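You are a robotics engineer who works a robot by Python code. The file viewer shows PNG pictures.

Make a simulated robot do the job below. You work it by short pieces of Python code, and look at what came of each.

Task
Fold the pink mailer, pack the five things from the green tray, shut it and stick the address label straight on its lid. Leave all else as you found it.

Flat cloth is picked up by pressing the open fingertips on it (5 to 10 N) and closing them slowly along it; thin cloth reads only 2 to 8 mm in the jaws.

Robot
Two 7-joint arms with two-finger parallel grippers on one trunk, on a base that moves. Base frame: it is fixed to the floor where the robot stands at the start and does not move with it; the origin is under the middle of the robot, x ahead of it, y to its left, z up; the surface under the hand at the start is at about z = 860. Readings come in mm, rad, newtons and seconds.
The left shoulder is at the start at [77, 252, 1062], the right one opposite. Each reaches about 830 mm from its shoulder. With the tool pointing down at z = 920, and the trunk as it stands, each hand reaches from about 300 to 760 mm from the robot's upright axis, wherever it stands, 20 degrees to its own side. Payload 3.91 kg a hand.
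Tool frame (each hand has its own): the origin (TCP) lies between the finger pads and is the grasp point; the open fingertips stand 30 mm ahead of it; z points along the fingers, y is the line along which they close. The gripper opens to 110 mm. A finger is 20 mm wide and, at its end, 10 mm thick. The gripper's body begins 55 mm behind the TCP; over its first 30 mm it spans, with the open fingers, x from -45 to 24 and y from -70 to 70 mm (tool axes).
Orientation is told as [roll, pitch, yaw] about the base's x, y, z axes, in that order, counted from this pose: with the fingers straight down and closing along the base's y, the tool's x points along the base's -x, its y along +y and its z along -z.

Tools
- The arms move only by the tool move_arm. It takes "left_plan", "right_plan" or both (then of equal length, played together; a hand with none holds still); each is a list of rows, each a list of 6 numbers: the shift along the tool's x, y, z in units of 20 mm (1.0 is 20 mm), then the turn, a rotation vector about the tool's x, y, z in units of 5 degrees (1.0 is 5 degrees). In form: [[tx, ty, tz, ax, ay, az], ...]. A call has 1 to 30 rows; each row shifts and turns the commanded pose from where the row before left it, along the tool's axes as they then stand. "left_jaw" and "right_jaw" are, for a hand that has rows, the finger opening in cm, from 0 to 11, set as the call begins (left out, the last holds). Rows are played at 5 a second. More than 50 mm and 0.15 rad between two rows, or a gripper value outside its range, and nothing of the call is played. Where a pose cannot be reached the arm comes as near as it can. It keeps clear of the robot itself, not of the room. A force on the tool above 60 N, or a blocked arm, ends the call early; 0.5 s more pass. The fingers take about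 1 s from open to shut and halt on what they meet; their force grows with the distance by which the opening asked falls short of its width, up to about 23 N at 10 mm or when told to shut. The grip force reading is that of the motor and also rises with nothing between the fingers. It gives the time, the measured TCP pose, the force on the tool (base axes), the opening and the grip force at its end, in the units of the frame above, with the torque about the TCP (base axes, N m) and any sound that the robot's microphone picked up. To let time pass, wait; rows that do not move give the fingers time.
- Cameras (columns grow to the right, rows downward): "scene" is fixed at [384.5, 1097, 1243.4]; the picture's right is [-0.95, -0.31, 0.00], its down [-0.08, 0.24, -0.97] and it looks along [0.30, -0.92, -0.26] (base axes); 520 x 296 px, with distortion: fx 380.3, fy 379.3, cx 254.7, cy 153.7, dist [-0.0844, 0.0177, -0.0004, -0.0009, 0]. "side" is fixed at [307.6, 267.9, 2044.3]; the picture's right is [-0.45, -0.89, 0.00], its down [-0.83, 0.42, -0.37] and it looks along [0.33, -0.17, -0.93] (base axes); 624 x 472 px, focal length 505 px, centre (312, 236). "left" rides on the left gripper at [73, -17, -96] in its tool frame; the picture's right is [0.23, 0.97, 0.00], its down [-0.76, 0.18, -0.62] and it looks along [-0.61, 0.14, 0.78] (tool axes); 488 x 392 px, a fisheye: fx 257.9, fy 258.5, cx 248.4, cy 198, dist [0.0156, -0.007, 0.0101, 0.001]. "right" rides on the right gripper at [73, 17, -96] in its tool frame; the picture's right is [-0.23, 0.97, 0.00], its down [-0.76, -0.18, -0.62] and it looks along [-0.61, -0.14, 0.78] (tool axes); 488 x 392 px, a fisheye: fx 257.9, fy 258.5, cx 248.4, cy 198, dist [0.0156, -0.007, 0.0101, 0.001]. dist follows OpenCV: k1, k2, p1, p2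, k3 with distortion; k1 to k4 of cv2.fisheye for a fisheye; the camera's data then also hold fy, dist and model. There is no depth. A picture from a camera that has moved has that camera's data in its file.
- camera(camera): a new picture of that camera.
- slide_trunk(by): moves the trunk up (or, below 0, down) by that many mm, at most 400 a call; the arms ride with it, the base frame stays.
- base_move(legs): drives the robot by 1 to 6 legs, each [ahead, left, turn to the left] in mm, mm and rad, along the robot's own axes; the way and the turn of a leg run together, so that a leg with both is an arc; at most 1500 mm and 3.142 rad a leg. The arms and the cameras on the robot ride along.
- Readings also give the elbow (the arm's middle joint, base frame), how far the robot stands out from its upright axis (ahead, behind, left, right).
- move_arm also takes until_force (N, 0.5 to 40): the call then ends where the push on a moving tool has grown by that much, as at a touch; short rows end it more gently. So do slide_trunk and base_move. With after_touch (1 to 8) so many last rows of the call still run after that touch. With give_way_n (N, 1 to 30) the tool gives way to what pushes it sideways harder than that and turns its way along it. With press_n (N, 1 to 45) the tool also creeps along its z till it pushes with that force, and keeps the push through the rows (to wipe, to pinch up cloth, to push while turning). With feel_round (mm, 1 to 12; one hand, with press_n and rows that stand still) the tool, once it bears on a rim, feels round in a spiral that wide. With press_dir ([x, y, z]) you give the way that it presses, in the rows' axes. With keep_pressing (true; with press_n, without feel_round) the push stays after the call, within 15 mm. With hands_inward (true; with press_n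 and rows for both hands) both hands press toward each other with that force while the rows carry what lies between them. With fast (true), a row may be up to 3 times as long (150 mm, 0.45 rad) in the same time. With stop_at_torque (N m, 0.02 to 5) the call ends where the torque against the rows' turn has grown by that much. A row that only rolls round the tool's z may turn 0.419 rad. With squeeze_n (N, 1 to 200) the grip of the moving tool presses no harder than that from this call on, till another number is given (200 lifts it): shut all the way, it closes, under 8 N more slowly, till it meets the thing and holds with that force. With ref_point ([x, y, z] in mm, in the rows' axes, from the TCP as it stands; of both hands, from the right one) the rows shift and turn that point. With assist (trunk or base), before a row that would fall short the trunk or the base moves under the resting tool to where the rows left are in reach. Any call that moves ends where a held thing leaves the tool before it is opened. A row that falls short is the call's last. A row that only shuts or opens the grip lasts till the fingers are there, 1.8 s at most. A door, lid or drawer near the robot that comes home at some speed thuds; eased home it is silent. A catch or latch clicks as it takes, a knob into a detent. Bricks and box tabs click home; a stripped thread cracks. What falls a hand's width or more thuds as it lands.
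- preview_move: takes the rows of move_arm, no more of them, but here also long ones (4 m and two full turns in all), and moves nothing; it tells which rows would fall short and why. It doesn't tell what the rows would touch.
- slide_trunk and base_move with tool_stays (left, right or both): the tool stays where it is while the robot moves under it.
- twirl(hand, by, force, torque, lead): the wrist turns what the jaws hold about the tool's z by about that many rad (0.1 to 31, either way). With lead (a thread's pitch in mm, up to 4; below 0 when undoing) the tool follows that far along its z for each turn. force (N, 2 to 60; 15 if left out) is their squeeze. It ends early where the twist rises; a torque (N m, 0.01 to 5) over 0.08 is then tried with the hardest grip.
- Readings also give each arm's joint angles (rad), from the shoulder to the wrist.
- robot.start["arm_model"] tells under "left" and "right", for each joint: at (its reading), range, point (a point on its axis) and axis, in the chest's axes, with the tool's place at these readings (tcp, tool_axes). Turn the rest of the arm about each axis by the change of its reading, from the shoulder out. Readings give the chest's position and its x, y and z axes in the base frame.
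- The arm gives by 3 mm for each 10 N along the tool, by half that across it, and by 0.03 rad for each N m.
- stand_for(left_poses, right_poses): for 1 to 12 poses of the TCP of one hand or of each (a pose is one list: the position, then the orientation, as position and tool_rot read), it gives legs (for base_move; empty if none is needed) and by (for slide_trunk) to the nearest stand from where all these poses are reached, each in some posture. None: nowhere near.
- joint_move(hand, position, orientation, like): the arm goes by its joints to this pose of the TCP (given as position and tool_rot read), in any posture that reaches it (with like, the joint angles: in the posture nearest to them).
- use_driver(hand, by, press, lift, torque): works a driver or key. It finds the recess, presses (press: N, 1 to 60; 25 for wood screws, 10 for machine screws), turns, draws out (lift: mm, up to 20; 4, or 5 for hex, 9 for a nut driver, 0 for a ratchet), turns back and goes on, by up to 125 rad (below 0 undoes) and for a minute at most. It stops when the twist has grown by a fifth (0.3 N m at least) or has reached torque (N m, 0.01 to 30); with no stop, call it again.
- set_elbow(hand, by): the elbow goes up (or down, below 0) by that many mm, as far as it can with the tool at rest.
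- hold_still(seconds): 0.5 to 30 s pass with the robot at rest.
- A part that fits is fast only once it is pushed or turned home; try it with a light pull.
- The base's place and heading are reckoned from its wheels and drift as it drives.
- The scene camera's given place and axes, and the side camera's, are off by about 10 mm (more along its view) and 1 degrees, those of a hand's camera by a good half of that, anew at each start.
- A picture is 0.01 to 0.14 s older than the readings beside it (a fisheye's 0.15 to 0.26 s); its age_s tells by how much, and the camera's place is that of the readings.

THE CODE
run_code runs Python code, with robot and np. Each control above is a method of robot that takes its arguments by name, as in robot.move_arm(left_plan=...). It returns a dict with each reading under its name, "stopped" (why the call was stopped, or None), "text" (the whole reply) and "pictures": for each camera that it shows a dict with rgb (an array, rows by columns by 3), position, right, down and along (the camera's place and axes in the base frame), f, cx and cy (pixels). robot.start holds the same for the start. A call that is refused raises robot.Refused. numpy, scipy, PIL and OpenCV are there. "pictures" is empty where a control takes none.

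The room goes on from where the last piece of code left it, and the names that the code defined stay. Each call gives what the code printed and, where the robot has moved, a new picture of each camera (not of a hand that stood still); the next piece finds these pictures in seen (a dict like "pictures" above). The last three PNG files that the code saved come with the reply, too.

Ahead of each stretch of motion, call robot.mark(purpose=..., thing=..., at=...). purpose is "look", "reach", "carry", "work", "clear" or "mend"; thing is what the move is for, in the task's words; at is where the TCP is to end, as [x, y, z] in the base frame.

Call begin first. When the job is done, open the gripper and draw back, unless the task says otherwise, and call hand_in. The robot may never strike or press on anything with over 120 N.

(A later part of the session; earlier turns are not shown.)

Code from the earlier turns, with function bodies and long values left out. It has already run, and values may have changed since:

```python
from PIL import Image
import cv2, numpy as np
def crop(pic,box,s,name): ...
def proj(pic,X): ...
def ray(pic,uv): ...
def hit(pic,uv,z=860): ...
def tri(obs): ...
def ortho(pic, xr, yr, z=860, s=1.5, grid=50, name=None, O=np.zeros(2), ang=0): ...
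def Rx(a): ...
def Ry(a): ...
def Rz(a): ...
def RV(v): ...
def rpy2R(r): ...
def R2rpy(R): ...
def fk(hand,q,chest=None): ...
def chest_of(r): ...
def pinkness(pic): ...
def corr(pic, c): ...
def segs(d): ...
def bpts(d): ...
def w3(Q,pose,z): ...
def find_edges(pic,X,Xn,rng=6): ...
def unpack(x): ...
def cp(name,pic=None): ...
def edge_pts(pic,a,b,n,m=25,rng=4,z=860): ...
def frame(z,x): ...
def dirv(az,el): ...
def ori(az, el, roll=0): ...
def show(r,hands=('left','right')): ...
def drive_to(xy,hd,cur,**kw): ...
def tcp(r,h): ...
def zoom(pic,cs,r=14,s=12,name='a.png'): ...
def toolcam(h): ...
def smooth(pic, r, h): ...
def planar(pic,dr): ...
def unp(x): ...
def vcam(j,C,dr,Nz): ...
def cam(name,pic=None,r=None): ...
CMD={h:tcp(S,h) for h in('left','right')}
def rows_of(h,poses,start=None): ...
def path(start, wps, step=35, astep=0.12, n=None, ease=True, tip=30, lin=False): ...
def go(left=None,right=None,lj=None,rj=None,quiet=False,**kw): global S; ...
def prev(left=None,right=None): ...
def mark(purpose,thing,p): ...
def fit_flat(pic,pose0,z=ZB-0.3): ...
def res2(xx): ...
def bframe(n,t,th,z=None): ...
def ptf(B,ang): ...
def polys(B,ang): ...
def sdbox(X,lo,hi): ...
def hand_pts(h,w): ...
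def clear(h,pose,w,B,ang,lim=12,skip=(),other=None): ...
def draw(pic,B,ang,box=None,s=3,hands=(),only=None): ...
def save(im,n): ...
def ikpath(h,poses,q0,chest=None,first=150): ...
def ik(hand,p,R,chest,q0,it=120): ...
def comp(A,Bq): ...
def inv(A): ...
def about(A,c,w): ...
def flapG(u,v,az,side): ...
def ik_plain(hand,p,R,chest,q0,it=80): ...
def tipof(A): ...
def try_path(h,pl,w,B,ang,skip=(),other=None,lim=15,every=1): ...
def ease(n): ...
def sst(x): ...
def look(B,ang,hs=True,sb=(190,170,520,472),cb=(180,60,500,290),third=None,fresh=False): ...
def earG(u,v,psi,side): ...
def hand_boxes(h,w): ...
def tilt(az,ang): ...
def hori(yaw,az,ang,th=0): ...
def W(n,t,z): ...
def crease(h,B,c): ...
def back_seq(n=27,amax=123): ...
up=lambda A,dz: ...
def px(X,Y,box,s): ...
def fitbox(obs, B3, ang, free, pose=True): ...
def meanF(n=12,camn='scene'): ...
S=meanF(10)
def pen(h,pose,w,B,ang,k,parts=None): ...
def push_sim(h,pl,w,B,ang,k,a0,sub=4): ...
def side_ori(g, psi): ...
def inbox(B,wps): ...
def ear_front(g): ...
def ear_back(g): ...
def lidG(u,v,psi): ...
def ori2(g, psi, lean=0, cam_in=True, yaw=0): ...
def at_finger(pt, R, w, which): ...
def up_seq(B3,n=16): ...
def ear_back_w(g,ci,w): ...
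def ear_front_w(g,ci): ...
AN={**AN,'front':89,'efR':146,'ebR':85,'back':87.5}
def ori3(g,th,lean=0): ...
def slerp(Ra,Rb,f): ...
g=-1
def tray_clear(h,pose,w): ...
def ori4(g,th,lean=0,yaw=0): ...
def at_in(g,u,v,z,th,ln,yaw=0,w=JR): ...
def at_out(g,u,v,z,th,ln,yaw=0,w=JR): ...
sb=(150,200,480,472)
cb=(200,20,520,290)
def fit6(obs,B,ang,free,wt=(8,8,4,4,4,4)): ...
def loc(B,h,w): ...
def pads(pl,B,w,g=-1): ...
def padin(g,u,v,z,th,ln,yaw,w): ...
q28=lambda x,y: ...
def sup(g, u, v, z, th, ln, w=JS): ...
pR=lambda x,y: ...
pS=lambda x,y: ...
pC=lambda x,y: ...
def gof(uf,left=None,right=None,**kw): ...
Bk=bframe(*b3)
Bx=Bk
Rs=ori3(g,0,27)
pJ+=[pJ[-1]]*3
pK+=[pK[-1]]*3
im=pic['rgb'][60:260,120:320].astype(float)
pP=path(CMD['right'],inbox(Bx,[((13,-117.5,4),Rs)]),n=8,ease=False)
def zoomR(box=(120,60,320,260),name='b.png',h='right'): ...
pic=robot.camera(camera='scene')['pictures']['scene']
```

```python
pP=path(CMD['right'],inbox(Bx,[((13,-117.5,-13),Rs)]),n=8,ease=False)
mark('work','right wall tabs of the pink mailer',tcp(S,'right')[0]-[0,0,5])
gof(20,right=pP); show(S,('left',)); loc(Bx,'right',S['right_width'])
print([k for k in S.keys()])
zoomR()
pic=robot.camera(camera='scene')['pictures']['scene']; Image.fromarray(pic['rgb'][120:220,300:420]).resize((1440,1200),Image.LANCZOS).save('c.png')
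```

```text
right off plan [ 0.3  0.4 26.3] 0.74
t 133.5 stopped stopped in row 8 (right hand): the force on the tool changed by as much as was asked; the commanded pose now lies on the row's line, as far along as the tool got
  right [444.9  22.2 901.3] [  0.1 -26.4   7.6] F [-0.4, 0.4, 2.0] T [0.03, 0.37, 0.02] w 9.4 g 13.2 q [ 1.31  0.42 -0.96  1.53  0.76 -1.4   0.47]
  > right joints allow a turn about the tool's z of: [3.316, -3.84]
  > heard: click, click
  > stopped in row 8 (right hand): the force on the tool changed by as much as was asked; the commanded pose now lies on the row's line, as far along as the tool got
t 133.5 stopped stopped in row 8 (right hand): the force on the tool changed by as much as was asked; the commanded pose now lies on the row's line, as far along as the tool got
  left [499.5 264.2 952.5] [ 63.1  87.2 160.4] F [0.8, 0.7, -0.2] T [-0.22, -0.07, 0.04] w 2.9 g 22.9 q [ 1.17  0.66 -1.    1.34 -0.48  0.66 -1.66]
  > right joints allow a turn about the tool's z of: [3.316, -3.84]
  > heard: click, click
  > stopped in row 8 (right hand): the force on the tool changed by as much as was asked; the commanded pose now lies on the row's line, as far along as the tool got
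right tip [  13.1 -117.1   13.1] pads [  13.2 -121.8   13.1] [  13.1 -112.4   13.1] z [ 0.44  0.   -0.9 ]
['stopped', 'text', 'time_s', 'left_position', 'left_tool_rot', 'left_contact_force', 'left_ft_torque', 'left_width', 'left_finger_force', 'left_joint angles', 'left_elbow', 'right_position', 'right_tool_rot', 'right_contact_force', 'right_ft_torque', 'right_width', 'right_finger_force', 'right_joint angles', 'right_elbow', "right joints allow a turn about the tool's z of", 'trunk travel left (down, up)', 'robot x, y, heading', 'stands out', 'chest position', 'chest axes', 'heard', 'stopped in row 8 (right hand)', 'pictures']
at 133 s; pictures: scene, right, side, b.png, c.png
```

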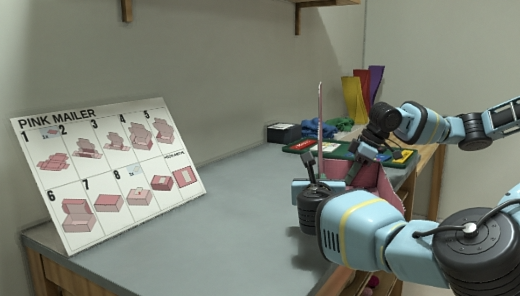

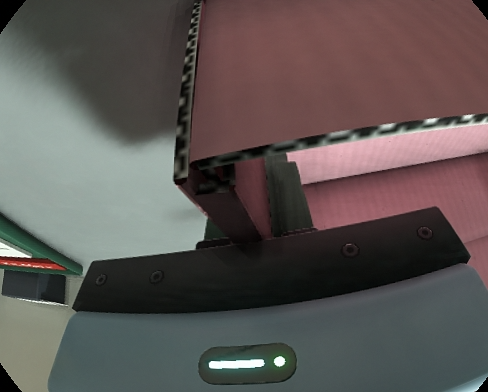

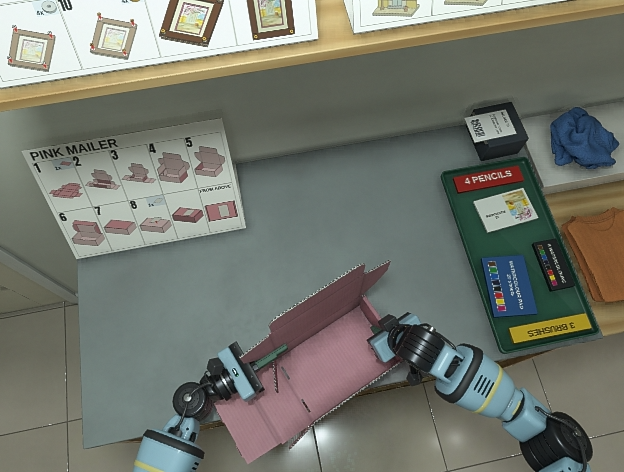

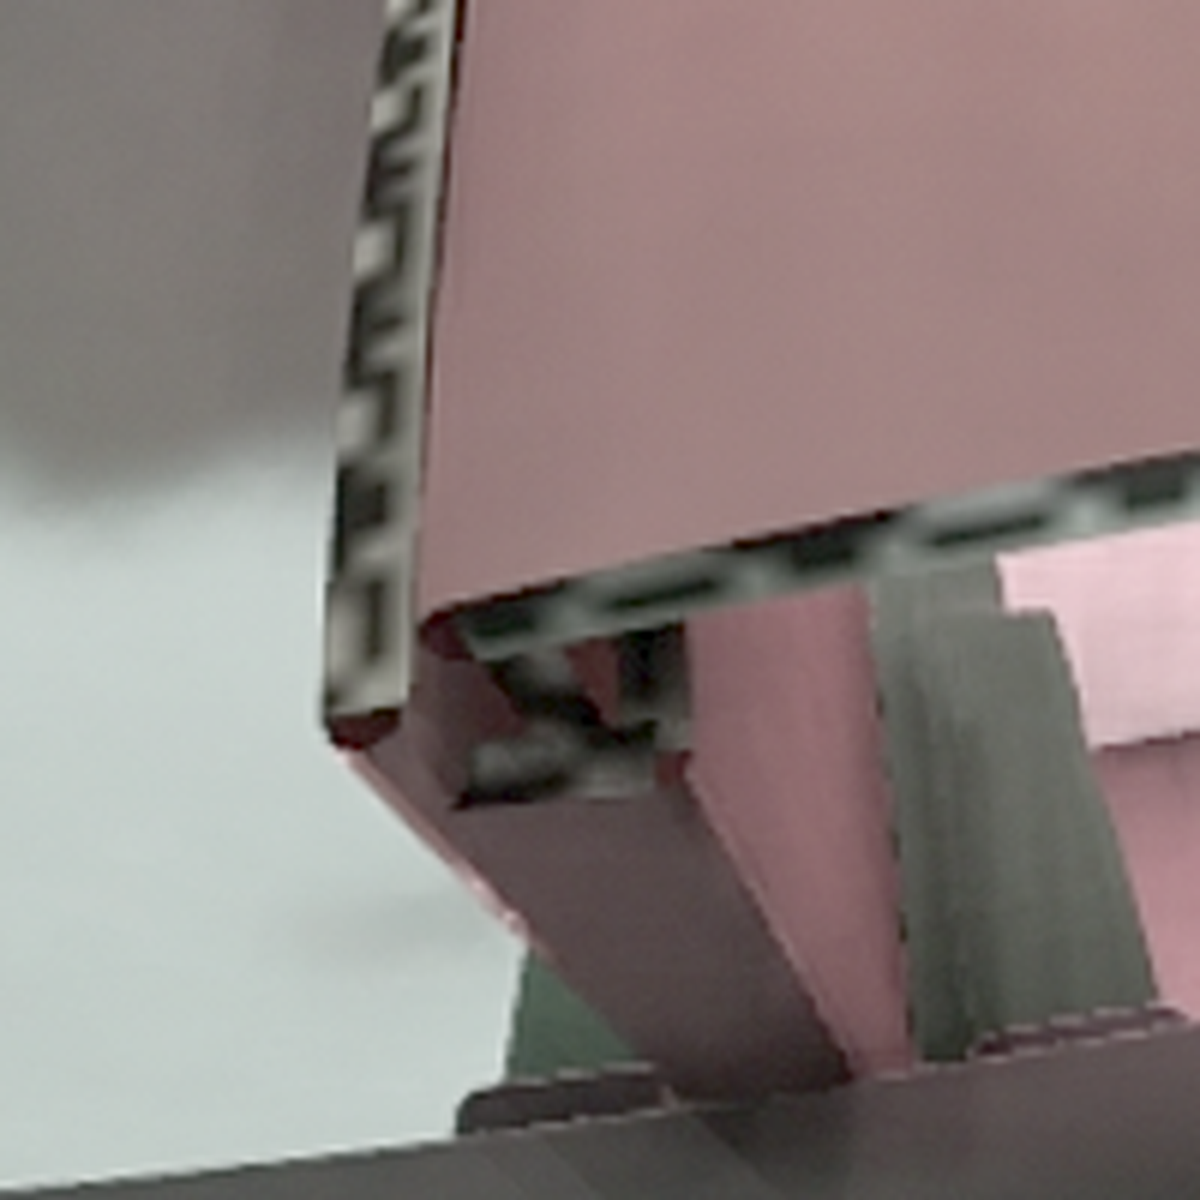

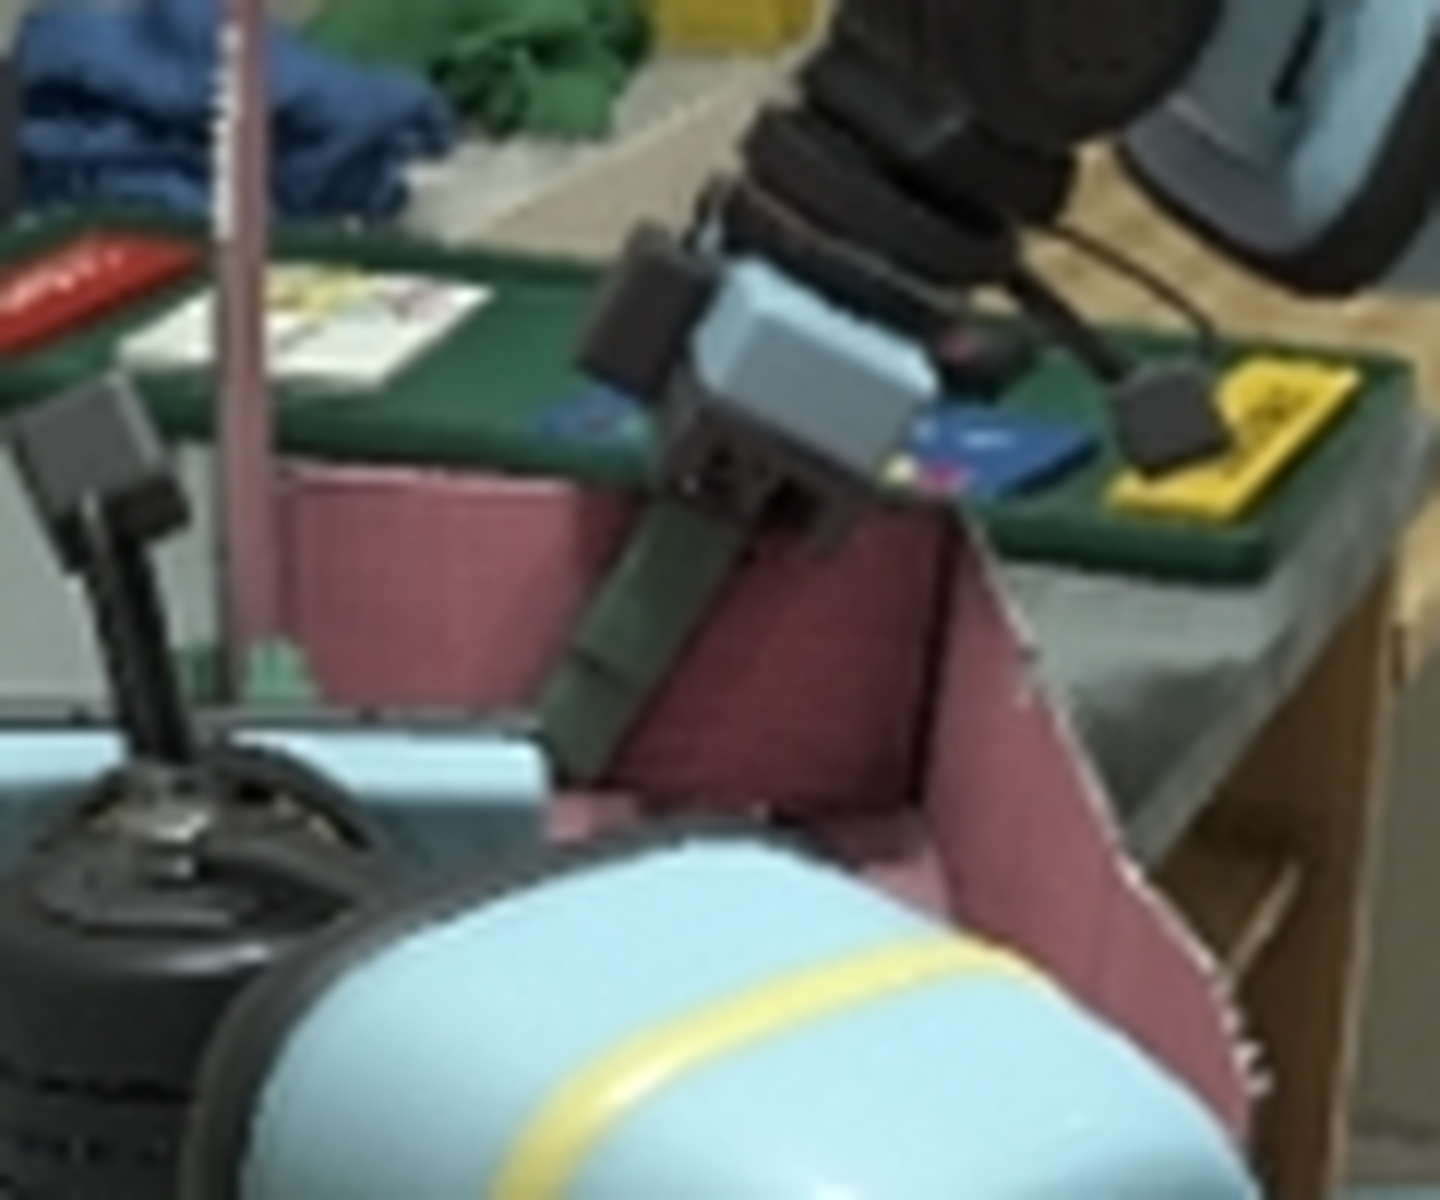

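```python
cs=cam('side',seen['side']); cc=cam('scene',seen['scene'])
Bx=bframe(383.4,239.8,21.4); AN.update(front=88,back=88,outR=90,spR=88,inR=92,efR=90,ebR=90,lid=-1,ebL=63,efL=-12)
save(draw(cs,Bx,AN,(195,245,435,470),6),'c.png')
loc(Bx,'left',2.9)
JE=70
RL=Bx[1].T@CMD['left'][1]
wL1=[((80,135,90),RL),((72,182,86),ori2(1,14)),((20,212,74),ori2(1,36)),((-50,212,56),ori2(1,54)),((-70,190,47),ori2(1,60)),((-70,168,45),ori2(1,62))]
wL2=[((-35,168,45),ori2(1,64)),((-4,160,45),ori2(1,66)),((0,120,45),ori2(1,70)),((0,78,45),ori2(1,74))]
pL1=path(CMD['left'],inbox(Bx,wL1),step=26,astep=0.12); pL2=path(pL1[-1],inbox(Bx,wL2),step=16,astep=0.1)
try_path('left',pL1,JE,Bx,AN,lim=14,other=('right',CMD['right'],9))
print('--'); try_path('left',pL2,JE,Bx,AN,lim=18,skip=(('efL','f'),('ebL','f')),other=('right',CMD['right'],9))
print(push_sim('left',pL2,JE,Bx,AN,'efL',-12)); print(push_sim('left',pL2,JE,Bx,AN,'ebL',63))
r=prev(left=pL1+pL2)
```

```text
left tip [84.3 86.1 90.5] pads [85.7 86.2 90.5] [82.8 86.1 90.6] z [ 0.   -1.   -0.02]
0 [428. 357. 954.] [ 1.2  0.7 -1.   1.3 -0.5  0.7 -1.6] 0.0 1.07 [(9, 'ebL', 'F+'), (10, 'dustL', 'body')]
1 [420. 373. 953.] [ 1.1  0.7 -0.9  1.4 -0.5  0.7 -1.6] 0.0 1.1 [(8, 'ebL', 'F+'), (8, 'ebL', 'f+')]
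2 [409. 393. 951.] [ 1.1  0.7 -0.9  1.4 -0.5  0.7 -1.6] 0.0 1.11 [(6, 'ebL', 'f+')]
3 [398. 415. 950.] [ 1.1  0.8 -0.9  1.5 -0.6  0.7 -1.6] 0.0 1.03 []
4 [386. 433. 948.] [ 1.1  0.9 -1.   1.6 -0.7  0.7 -1.5] 0.0 0.96 []
5 [374. 441. 945.] [ 1.2  1.  -1.   1.6 -0.8  0.7 -1.3] 0.0 0.88 []
6 [357. 446. 942.] [ 1.3  1.1 -1.1  1.7 -0.9  0.7 -1.2] 0.0 0.79 []
7 [339. 447. 938.] [ 1.3  1.1 -1.2  1.8 -1.1  0.7 -1. ] 0.0 0.7 []
8 [320. 443. 934.] [ 1.4  1.1 -1.3  1.9 -1.3  0.7 -0.8] 0.0 0.61 []
9 [298. 436. 929.] [ 1.4  1.1 -1.3  2.  -1.4  0.7 -0.5] 0.0 0.51 []
10 [275. 427. 923.] [ 1.5  1.1 -1.3  2.1 -1.6  0.8 -0.4] 0.0 0.42 []
11 [257. 417. 916.] [ 1.5  1.1 -1.3  2.1 -1.7  0.9 -0.2] 0.0 0.36 [(11, 'efL', 'f+')]
12 [248. 395. 909.] [ 1.5  1.  -1.4  2.2 -1.8  1.  -0.1] 0.0 0.34 [(6, 'efL', 'f+')]
13 [253. 379. 907.] [ 1.5  0.9 -1.4  2.1 -1.8  1.1 -0. ] 0.0 0.37 [(8, 'efL', 'f+'), (10, 'efL', 'F+')]
14 [257. 371. 906.] [ 1.5  0.9 -1.4  2.1 -1.8  1.1  0. ] 0.0 0.39 [(8, 'efL', 'F+'), (8, 'efL', 'f+')]
--
0 [262. 373. 906.] [ 2.2  0.8 -2.1  2.1 -1.7  0.7  0.1] 0.0 0.41 []
1 [272. 378. 906.] [ 1.9  0.9 -1.8  2.1 -1.7  0.9  0. ] 0.0 0.45 []
2 [285. 382. 906.] [ 1.8  0.9 -1.7  2.  -1.7  1.  -0.1] 0.0 0.5 []
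3 [301. 386. 906.] [ 1.8  0.8 -1.6  1.9 -1.7  1.  -0.1] 0.0 0.57 []
4 [317. 388. 906.] [ 1.7  0.8 -1.5  1.9 -1.7  1.1 -0.2] 0.0 0.63 []
5 [325. 384. 906.] [ 1.7  0.8 -1.5  1.8 -1.7  1.1 -0.2] 0.0 0.67 [(15, 'dustL', 'body')]
6 [332. 371. 906.] [ 1.7  0.7 -1.5  1.8 -1.7  1.1 -0.1] 0.0 0.72 [(14, 'dustL', 'body')]
7 [338. 355. 906.] [ 1.7  0.7 -1.5  1.7 -1.7  1.2 -0.1] 0.0 0.76 [(13, 'dustL', 'body')]
8 [344. 341. 906.] [ 1.8  0.6 -1.5  1.7 -1.7  1.2 -0.1] 0.0 0.81 [(12, 'dustL', 'body'), (14, 'lid', 'body')]
9 [349. 328. 906.] [ 1.8  0.5 -1.6  1.7 -1.7  1.2 -0.1] 0.0 0.8 [(12, 'dustL', 'body'), (13, 'lid', 'body')]
10 [353. 317. 906.] [ 1.8  0.5 -1.6  1.6 -1.7  1.2 -0.1] 0.0 0.79 [(13, 'dustL', 'body'), (13, 'lid', 'body')]
11 [355. 312. 906.] [ 1.8  0.5 -1.6  1.6 -1.7  1.2 -0.1] 0.0 0.79 [(13, 'dustL', 'body'), (13, 'lid', 'body')]
[-12, -5, 11, 31, 48, 57, 74, 98, 118, 134, 143, 146]
[63, 63, 63, 63, 63, 63, 74, 97, 119, 135, 142, 145]
every row is in reach
at 133 s; pictures: scene, side, c.png
```

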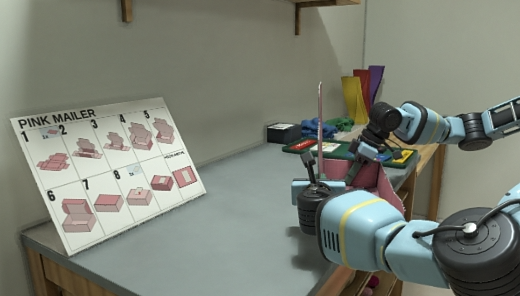

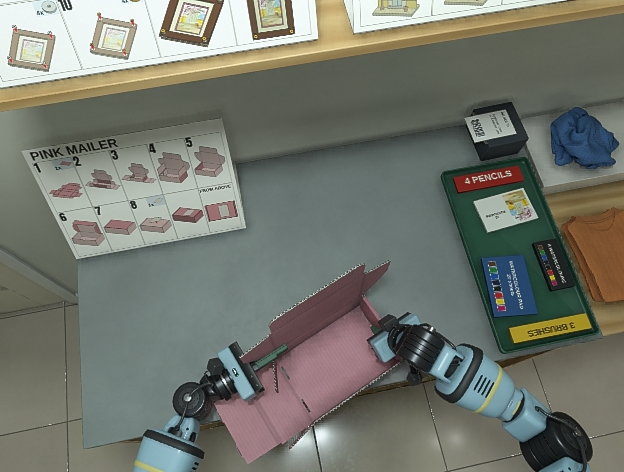

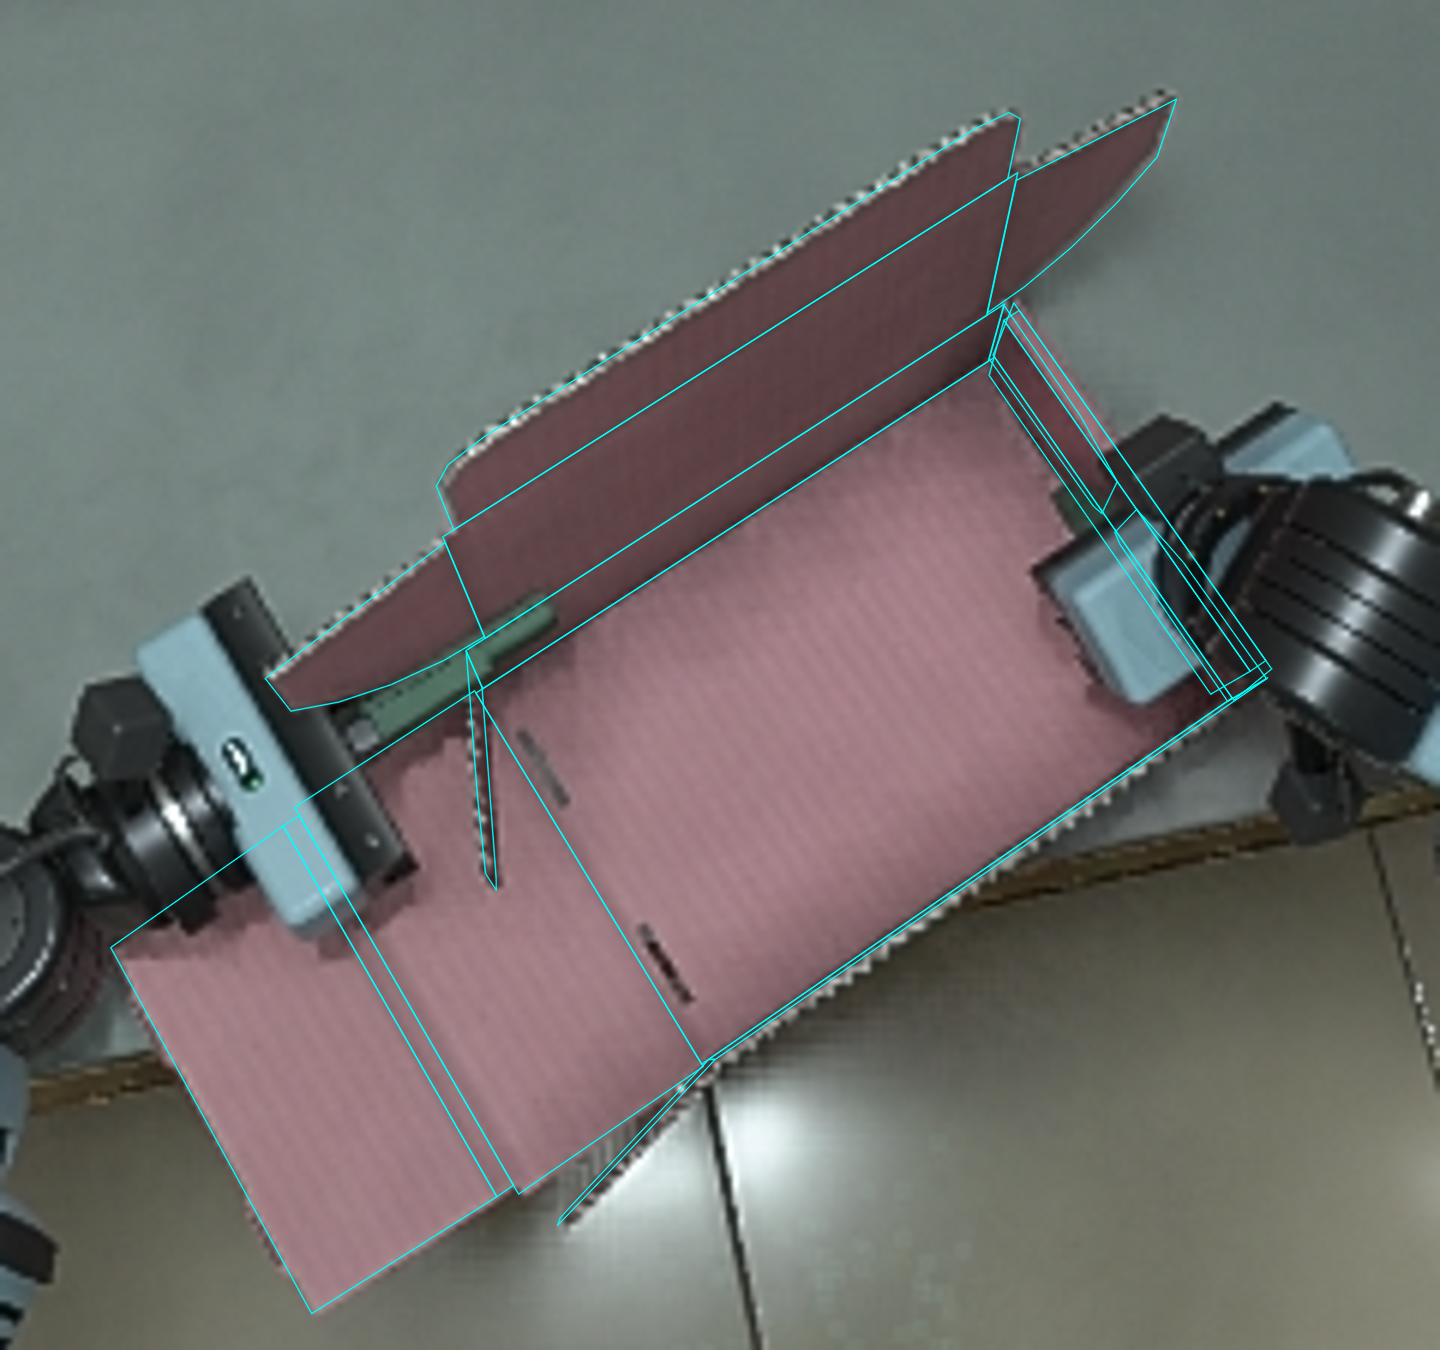

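```python
wL1=[((80,135,90),RL),((72,184,86),ori2(1,14)),((20,216,74),ori2(1,36)),((-54,218,56),ori2(1,54)),((-74,194,47),ori2(1,60)),((-73,168,45),ori2(1,62))]
pL1=[CMD['left']]+path(CMD['left'],inbox(Bx,wL1),step=26,astep=0.12)
mark('reach','left ears of the pink mailer',pL1[-1][0])
go(left=pL1,right=[CMD['right']],lj=JE,rj=0,squeeze_n=200)
look(Bx,AN,third='left',fresh=True,sb=sb,cb=cb)
```

```text
left off plan [-1.8  1.  -2.2] 1.08
right off plan [-0.1 -0.1  0. ] 0.37
t 137.8 stopped None
  left [333.8 311.3 930.6] [ 0.5 27.  97.6] F [-0.4, -0.2, -0.3] T [-0.01, -0.01, 0.02] w 69.8 g 0.0 q [ 1.78  0.89 -1.68  2.13 -1.81  0.96  0.08]
  right [444.8  22.1 901.3] [ -0.1 -26.2   7.3] F [0.9, -1.7, 5.4] T [-0.05, 0.51, 0.01] w 9.3 g 23.2 q [ 1.3   0.42 -0.96  1.53  0.75 -1.4   0.47]
  > left joints allow a turn about the tool's z of: [3.142, -2.967]
  > right joints allow a turn about the tool's z of: [3.316, -3.84]
at 138 s; pictures: scene, left, side, a.png, b.png, c.png
```

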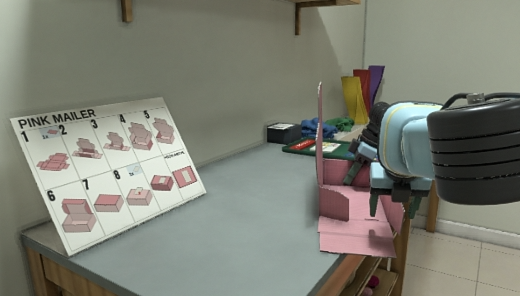

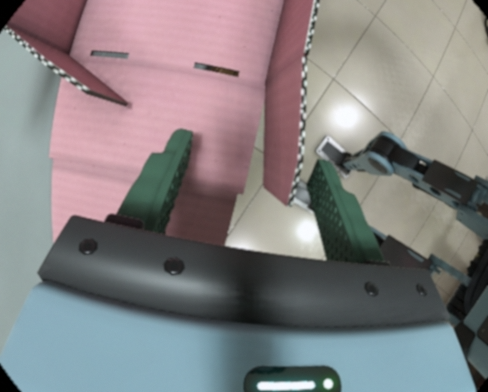

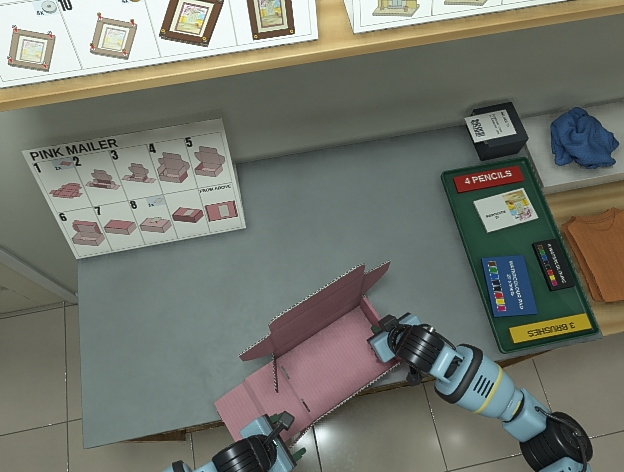

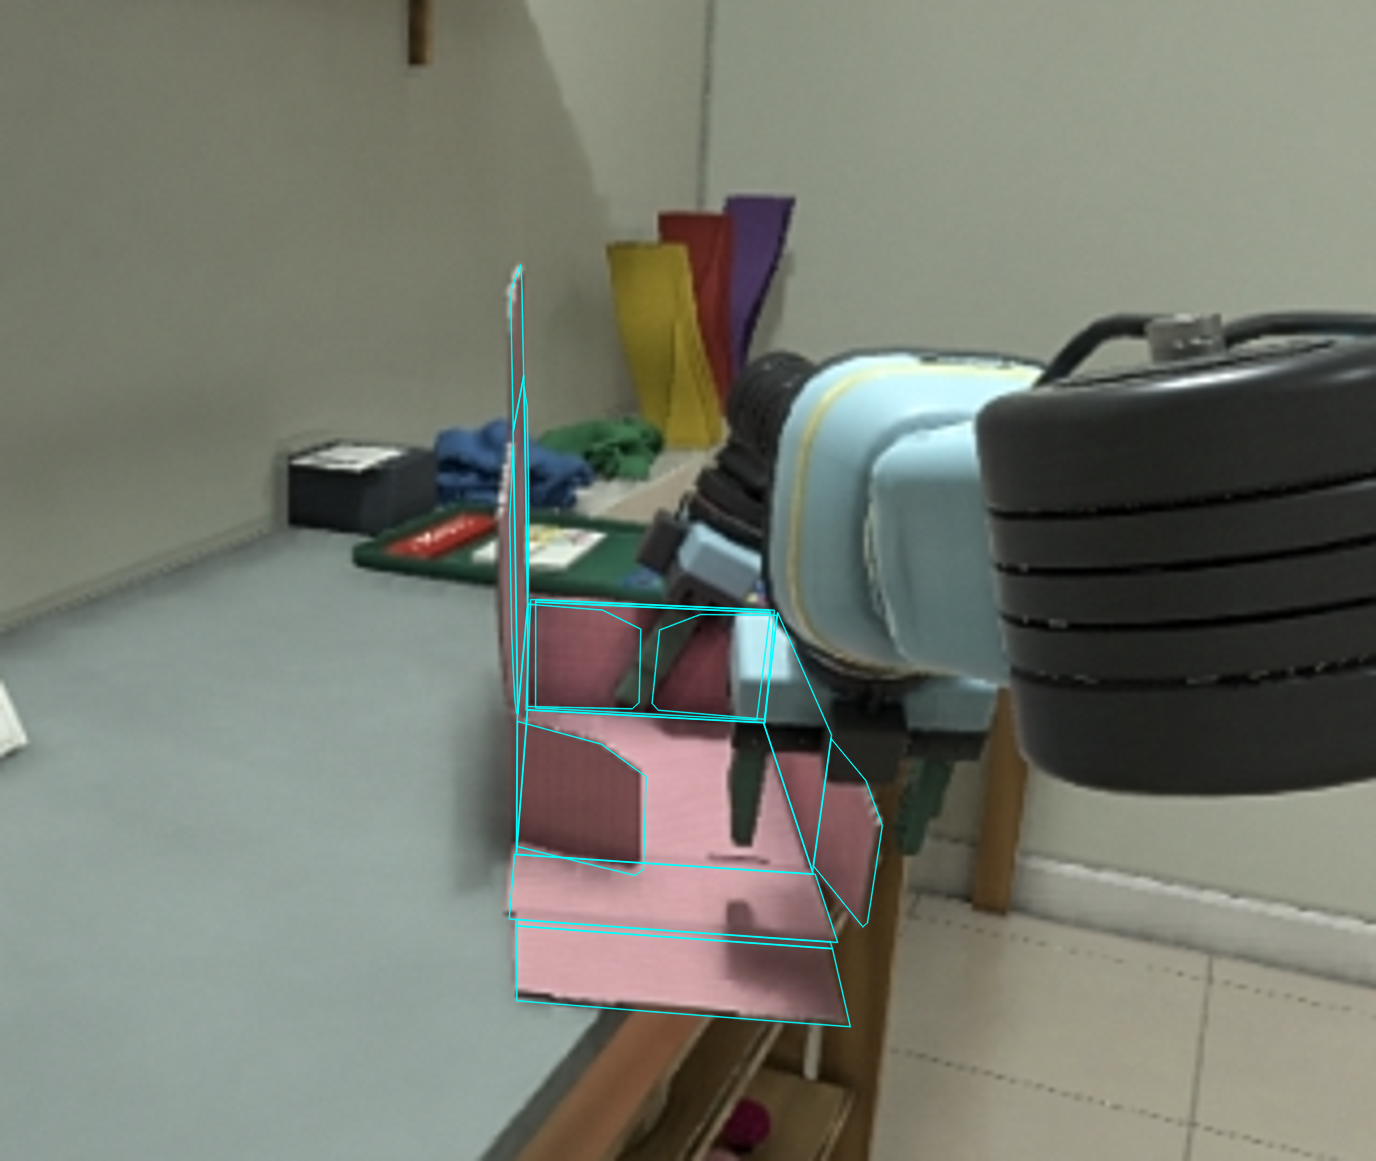

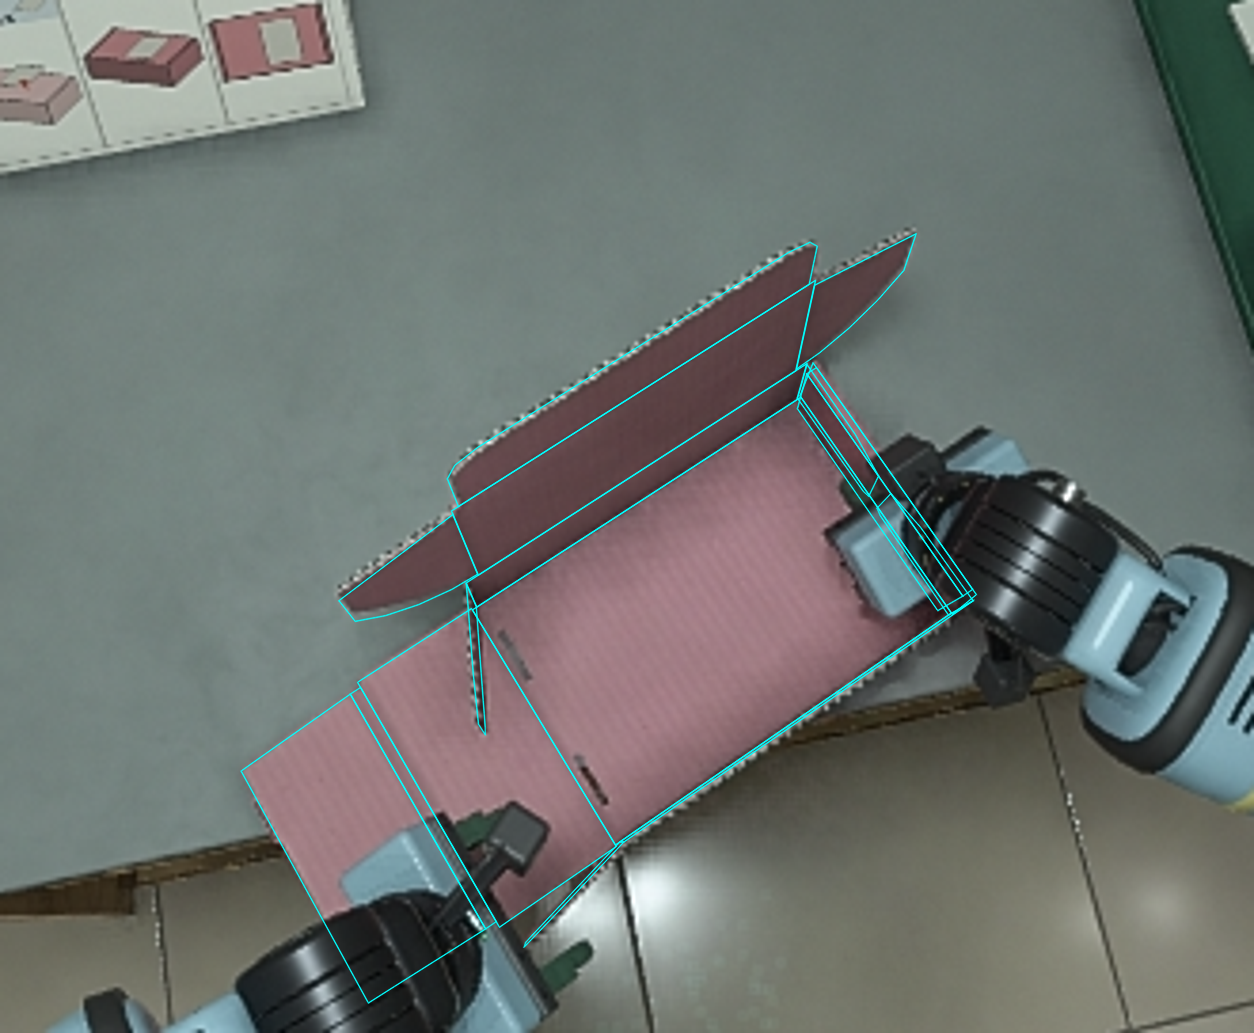

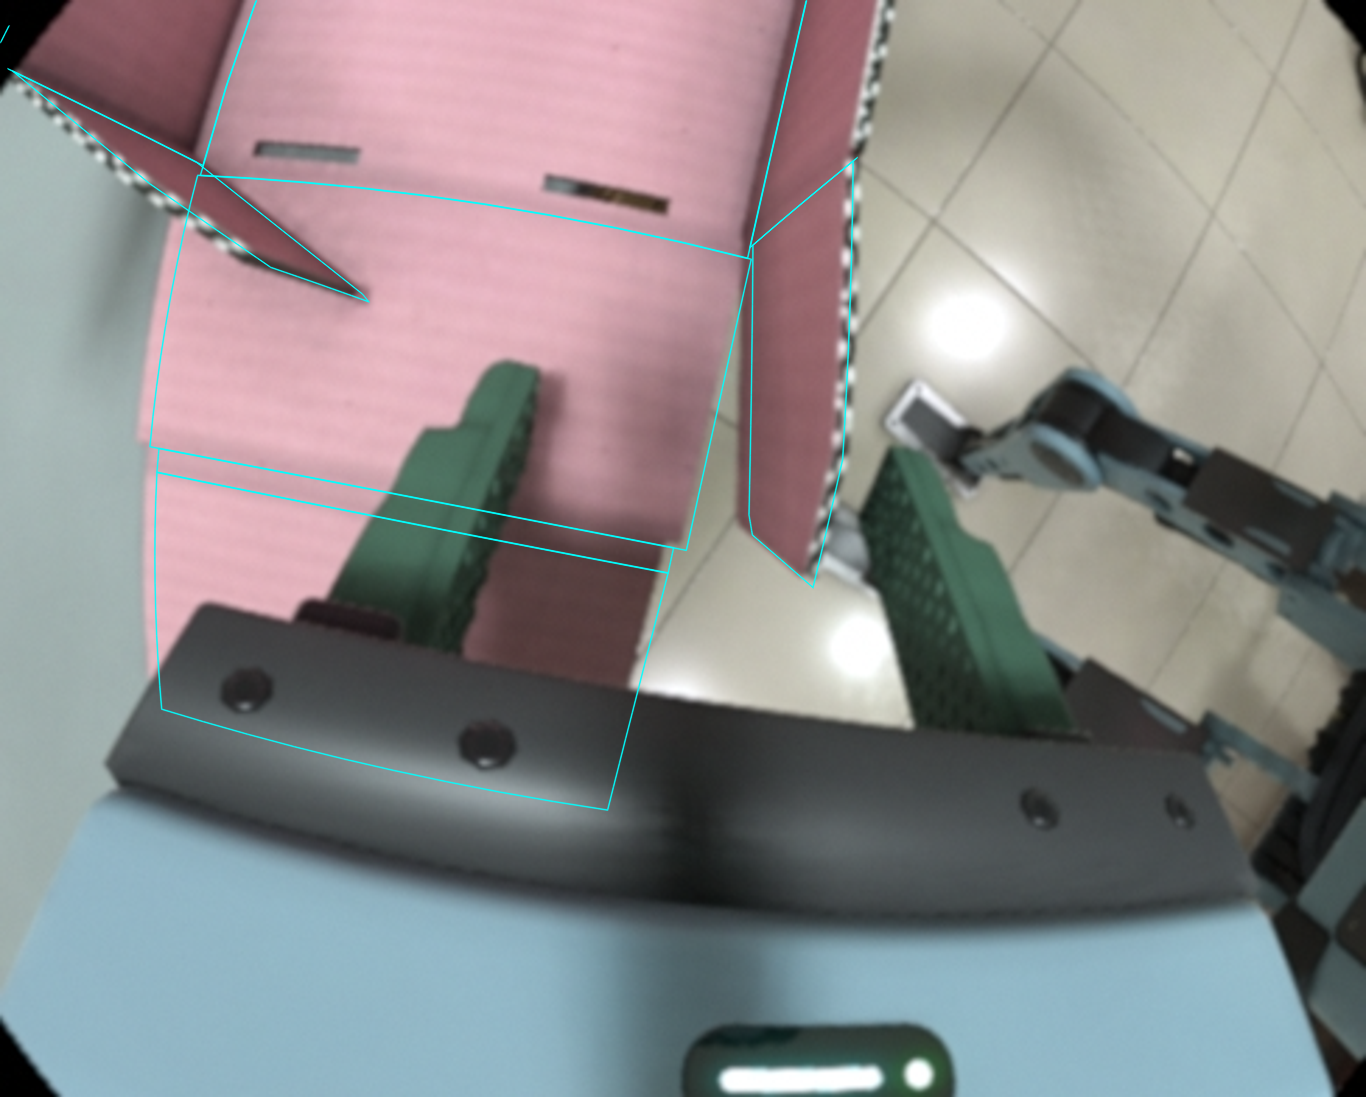

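```python
wL2=[((-35,168,47),ori2(1,64)),((-2,160,47),ori2(1,66)),((3,120,47),ori2(1,70)),((3,76,47),ori2(1,74))]
pL2=path(CMD['left'],inbox(Bx,wL2),step=16,astep=0.1); pL2+=[pL2[-1]]*3
mark('work','left ears of the pink mailer',pL2[-1][0])
go(left=pL2); show(S,('right',))
AN.update(efL=146,ebL=146)
look(Bx,AN,third='left',fresh=True,sb=sb,cb=cb)
```

```text
left off plan [-1.   1.5 -2.9] 0.58
t 141.1 stopped None
  left [422.3 224.1 934.2] [ 0.2 15.5 97.5] F [-0.9, 0.7, 1.3] T [0.01, 0.01, -0.01] w 69.7 g 0.2 q [ 1.86  0.46 -1.67  1.58 -1.62  1.17 -0.09]
  > left joints allow a turn about the tool's z of: [2.793, -3.142]
t 141.1 stopped None
  right [444.7  21.8 901.2] [ -0.2 -26.2   7.1] F [1.2, -1.1, 6.2] T [-0.05, 0.58, -0.1] w 9.3 g 23.0 q [ 1.3   0.42 -0.96  1.53  0.75 -1.4   0.48]
  > left joints allow a turn about the tool's z of: [2.793, -3.142]
at 141 s; pictures: scene, left, side, a.png, b.png, c.png
```

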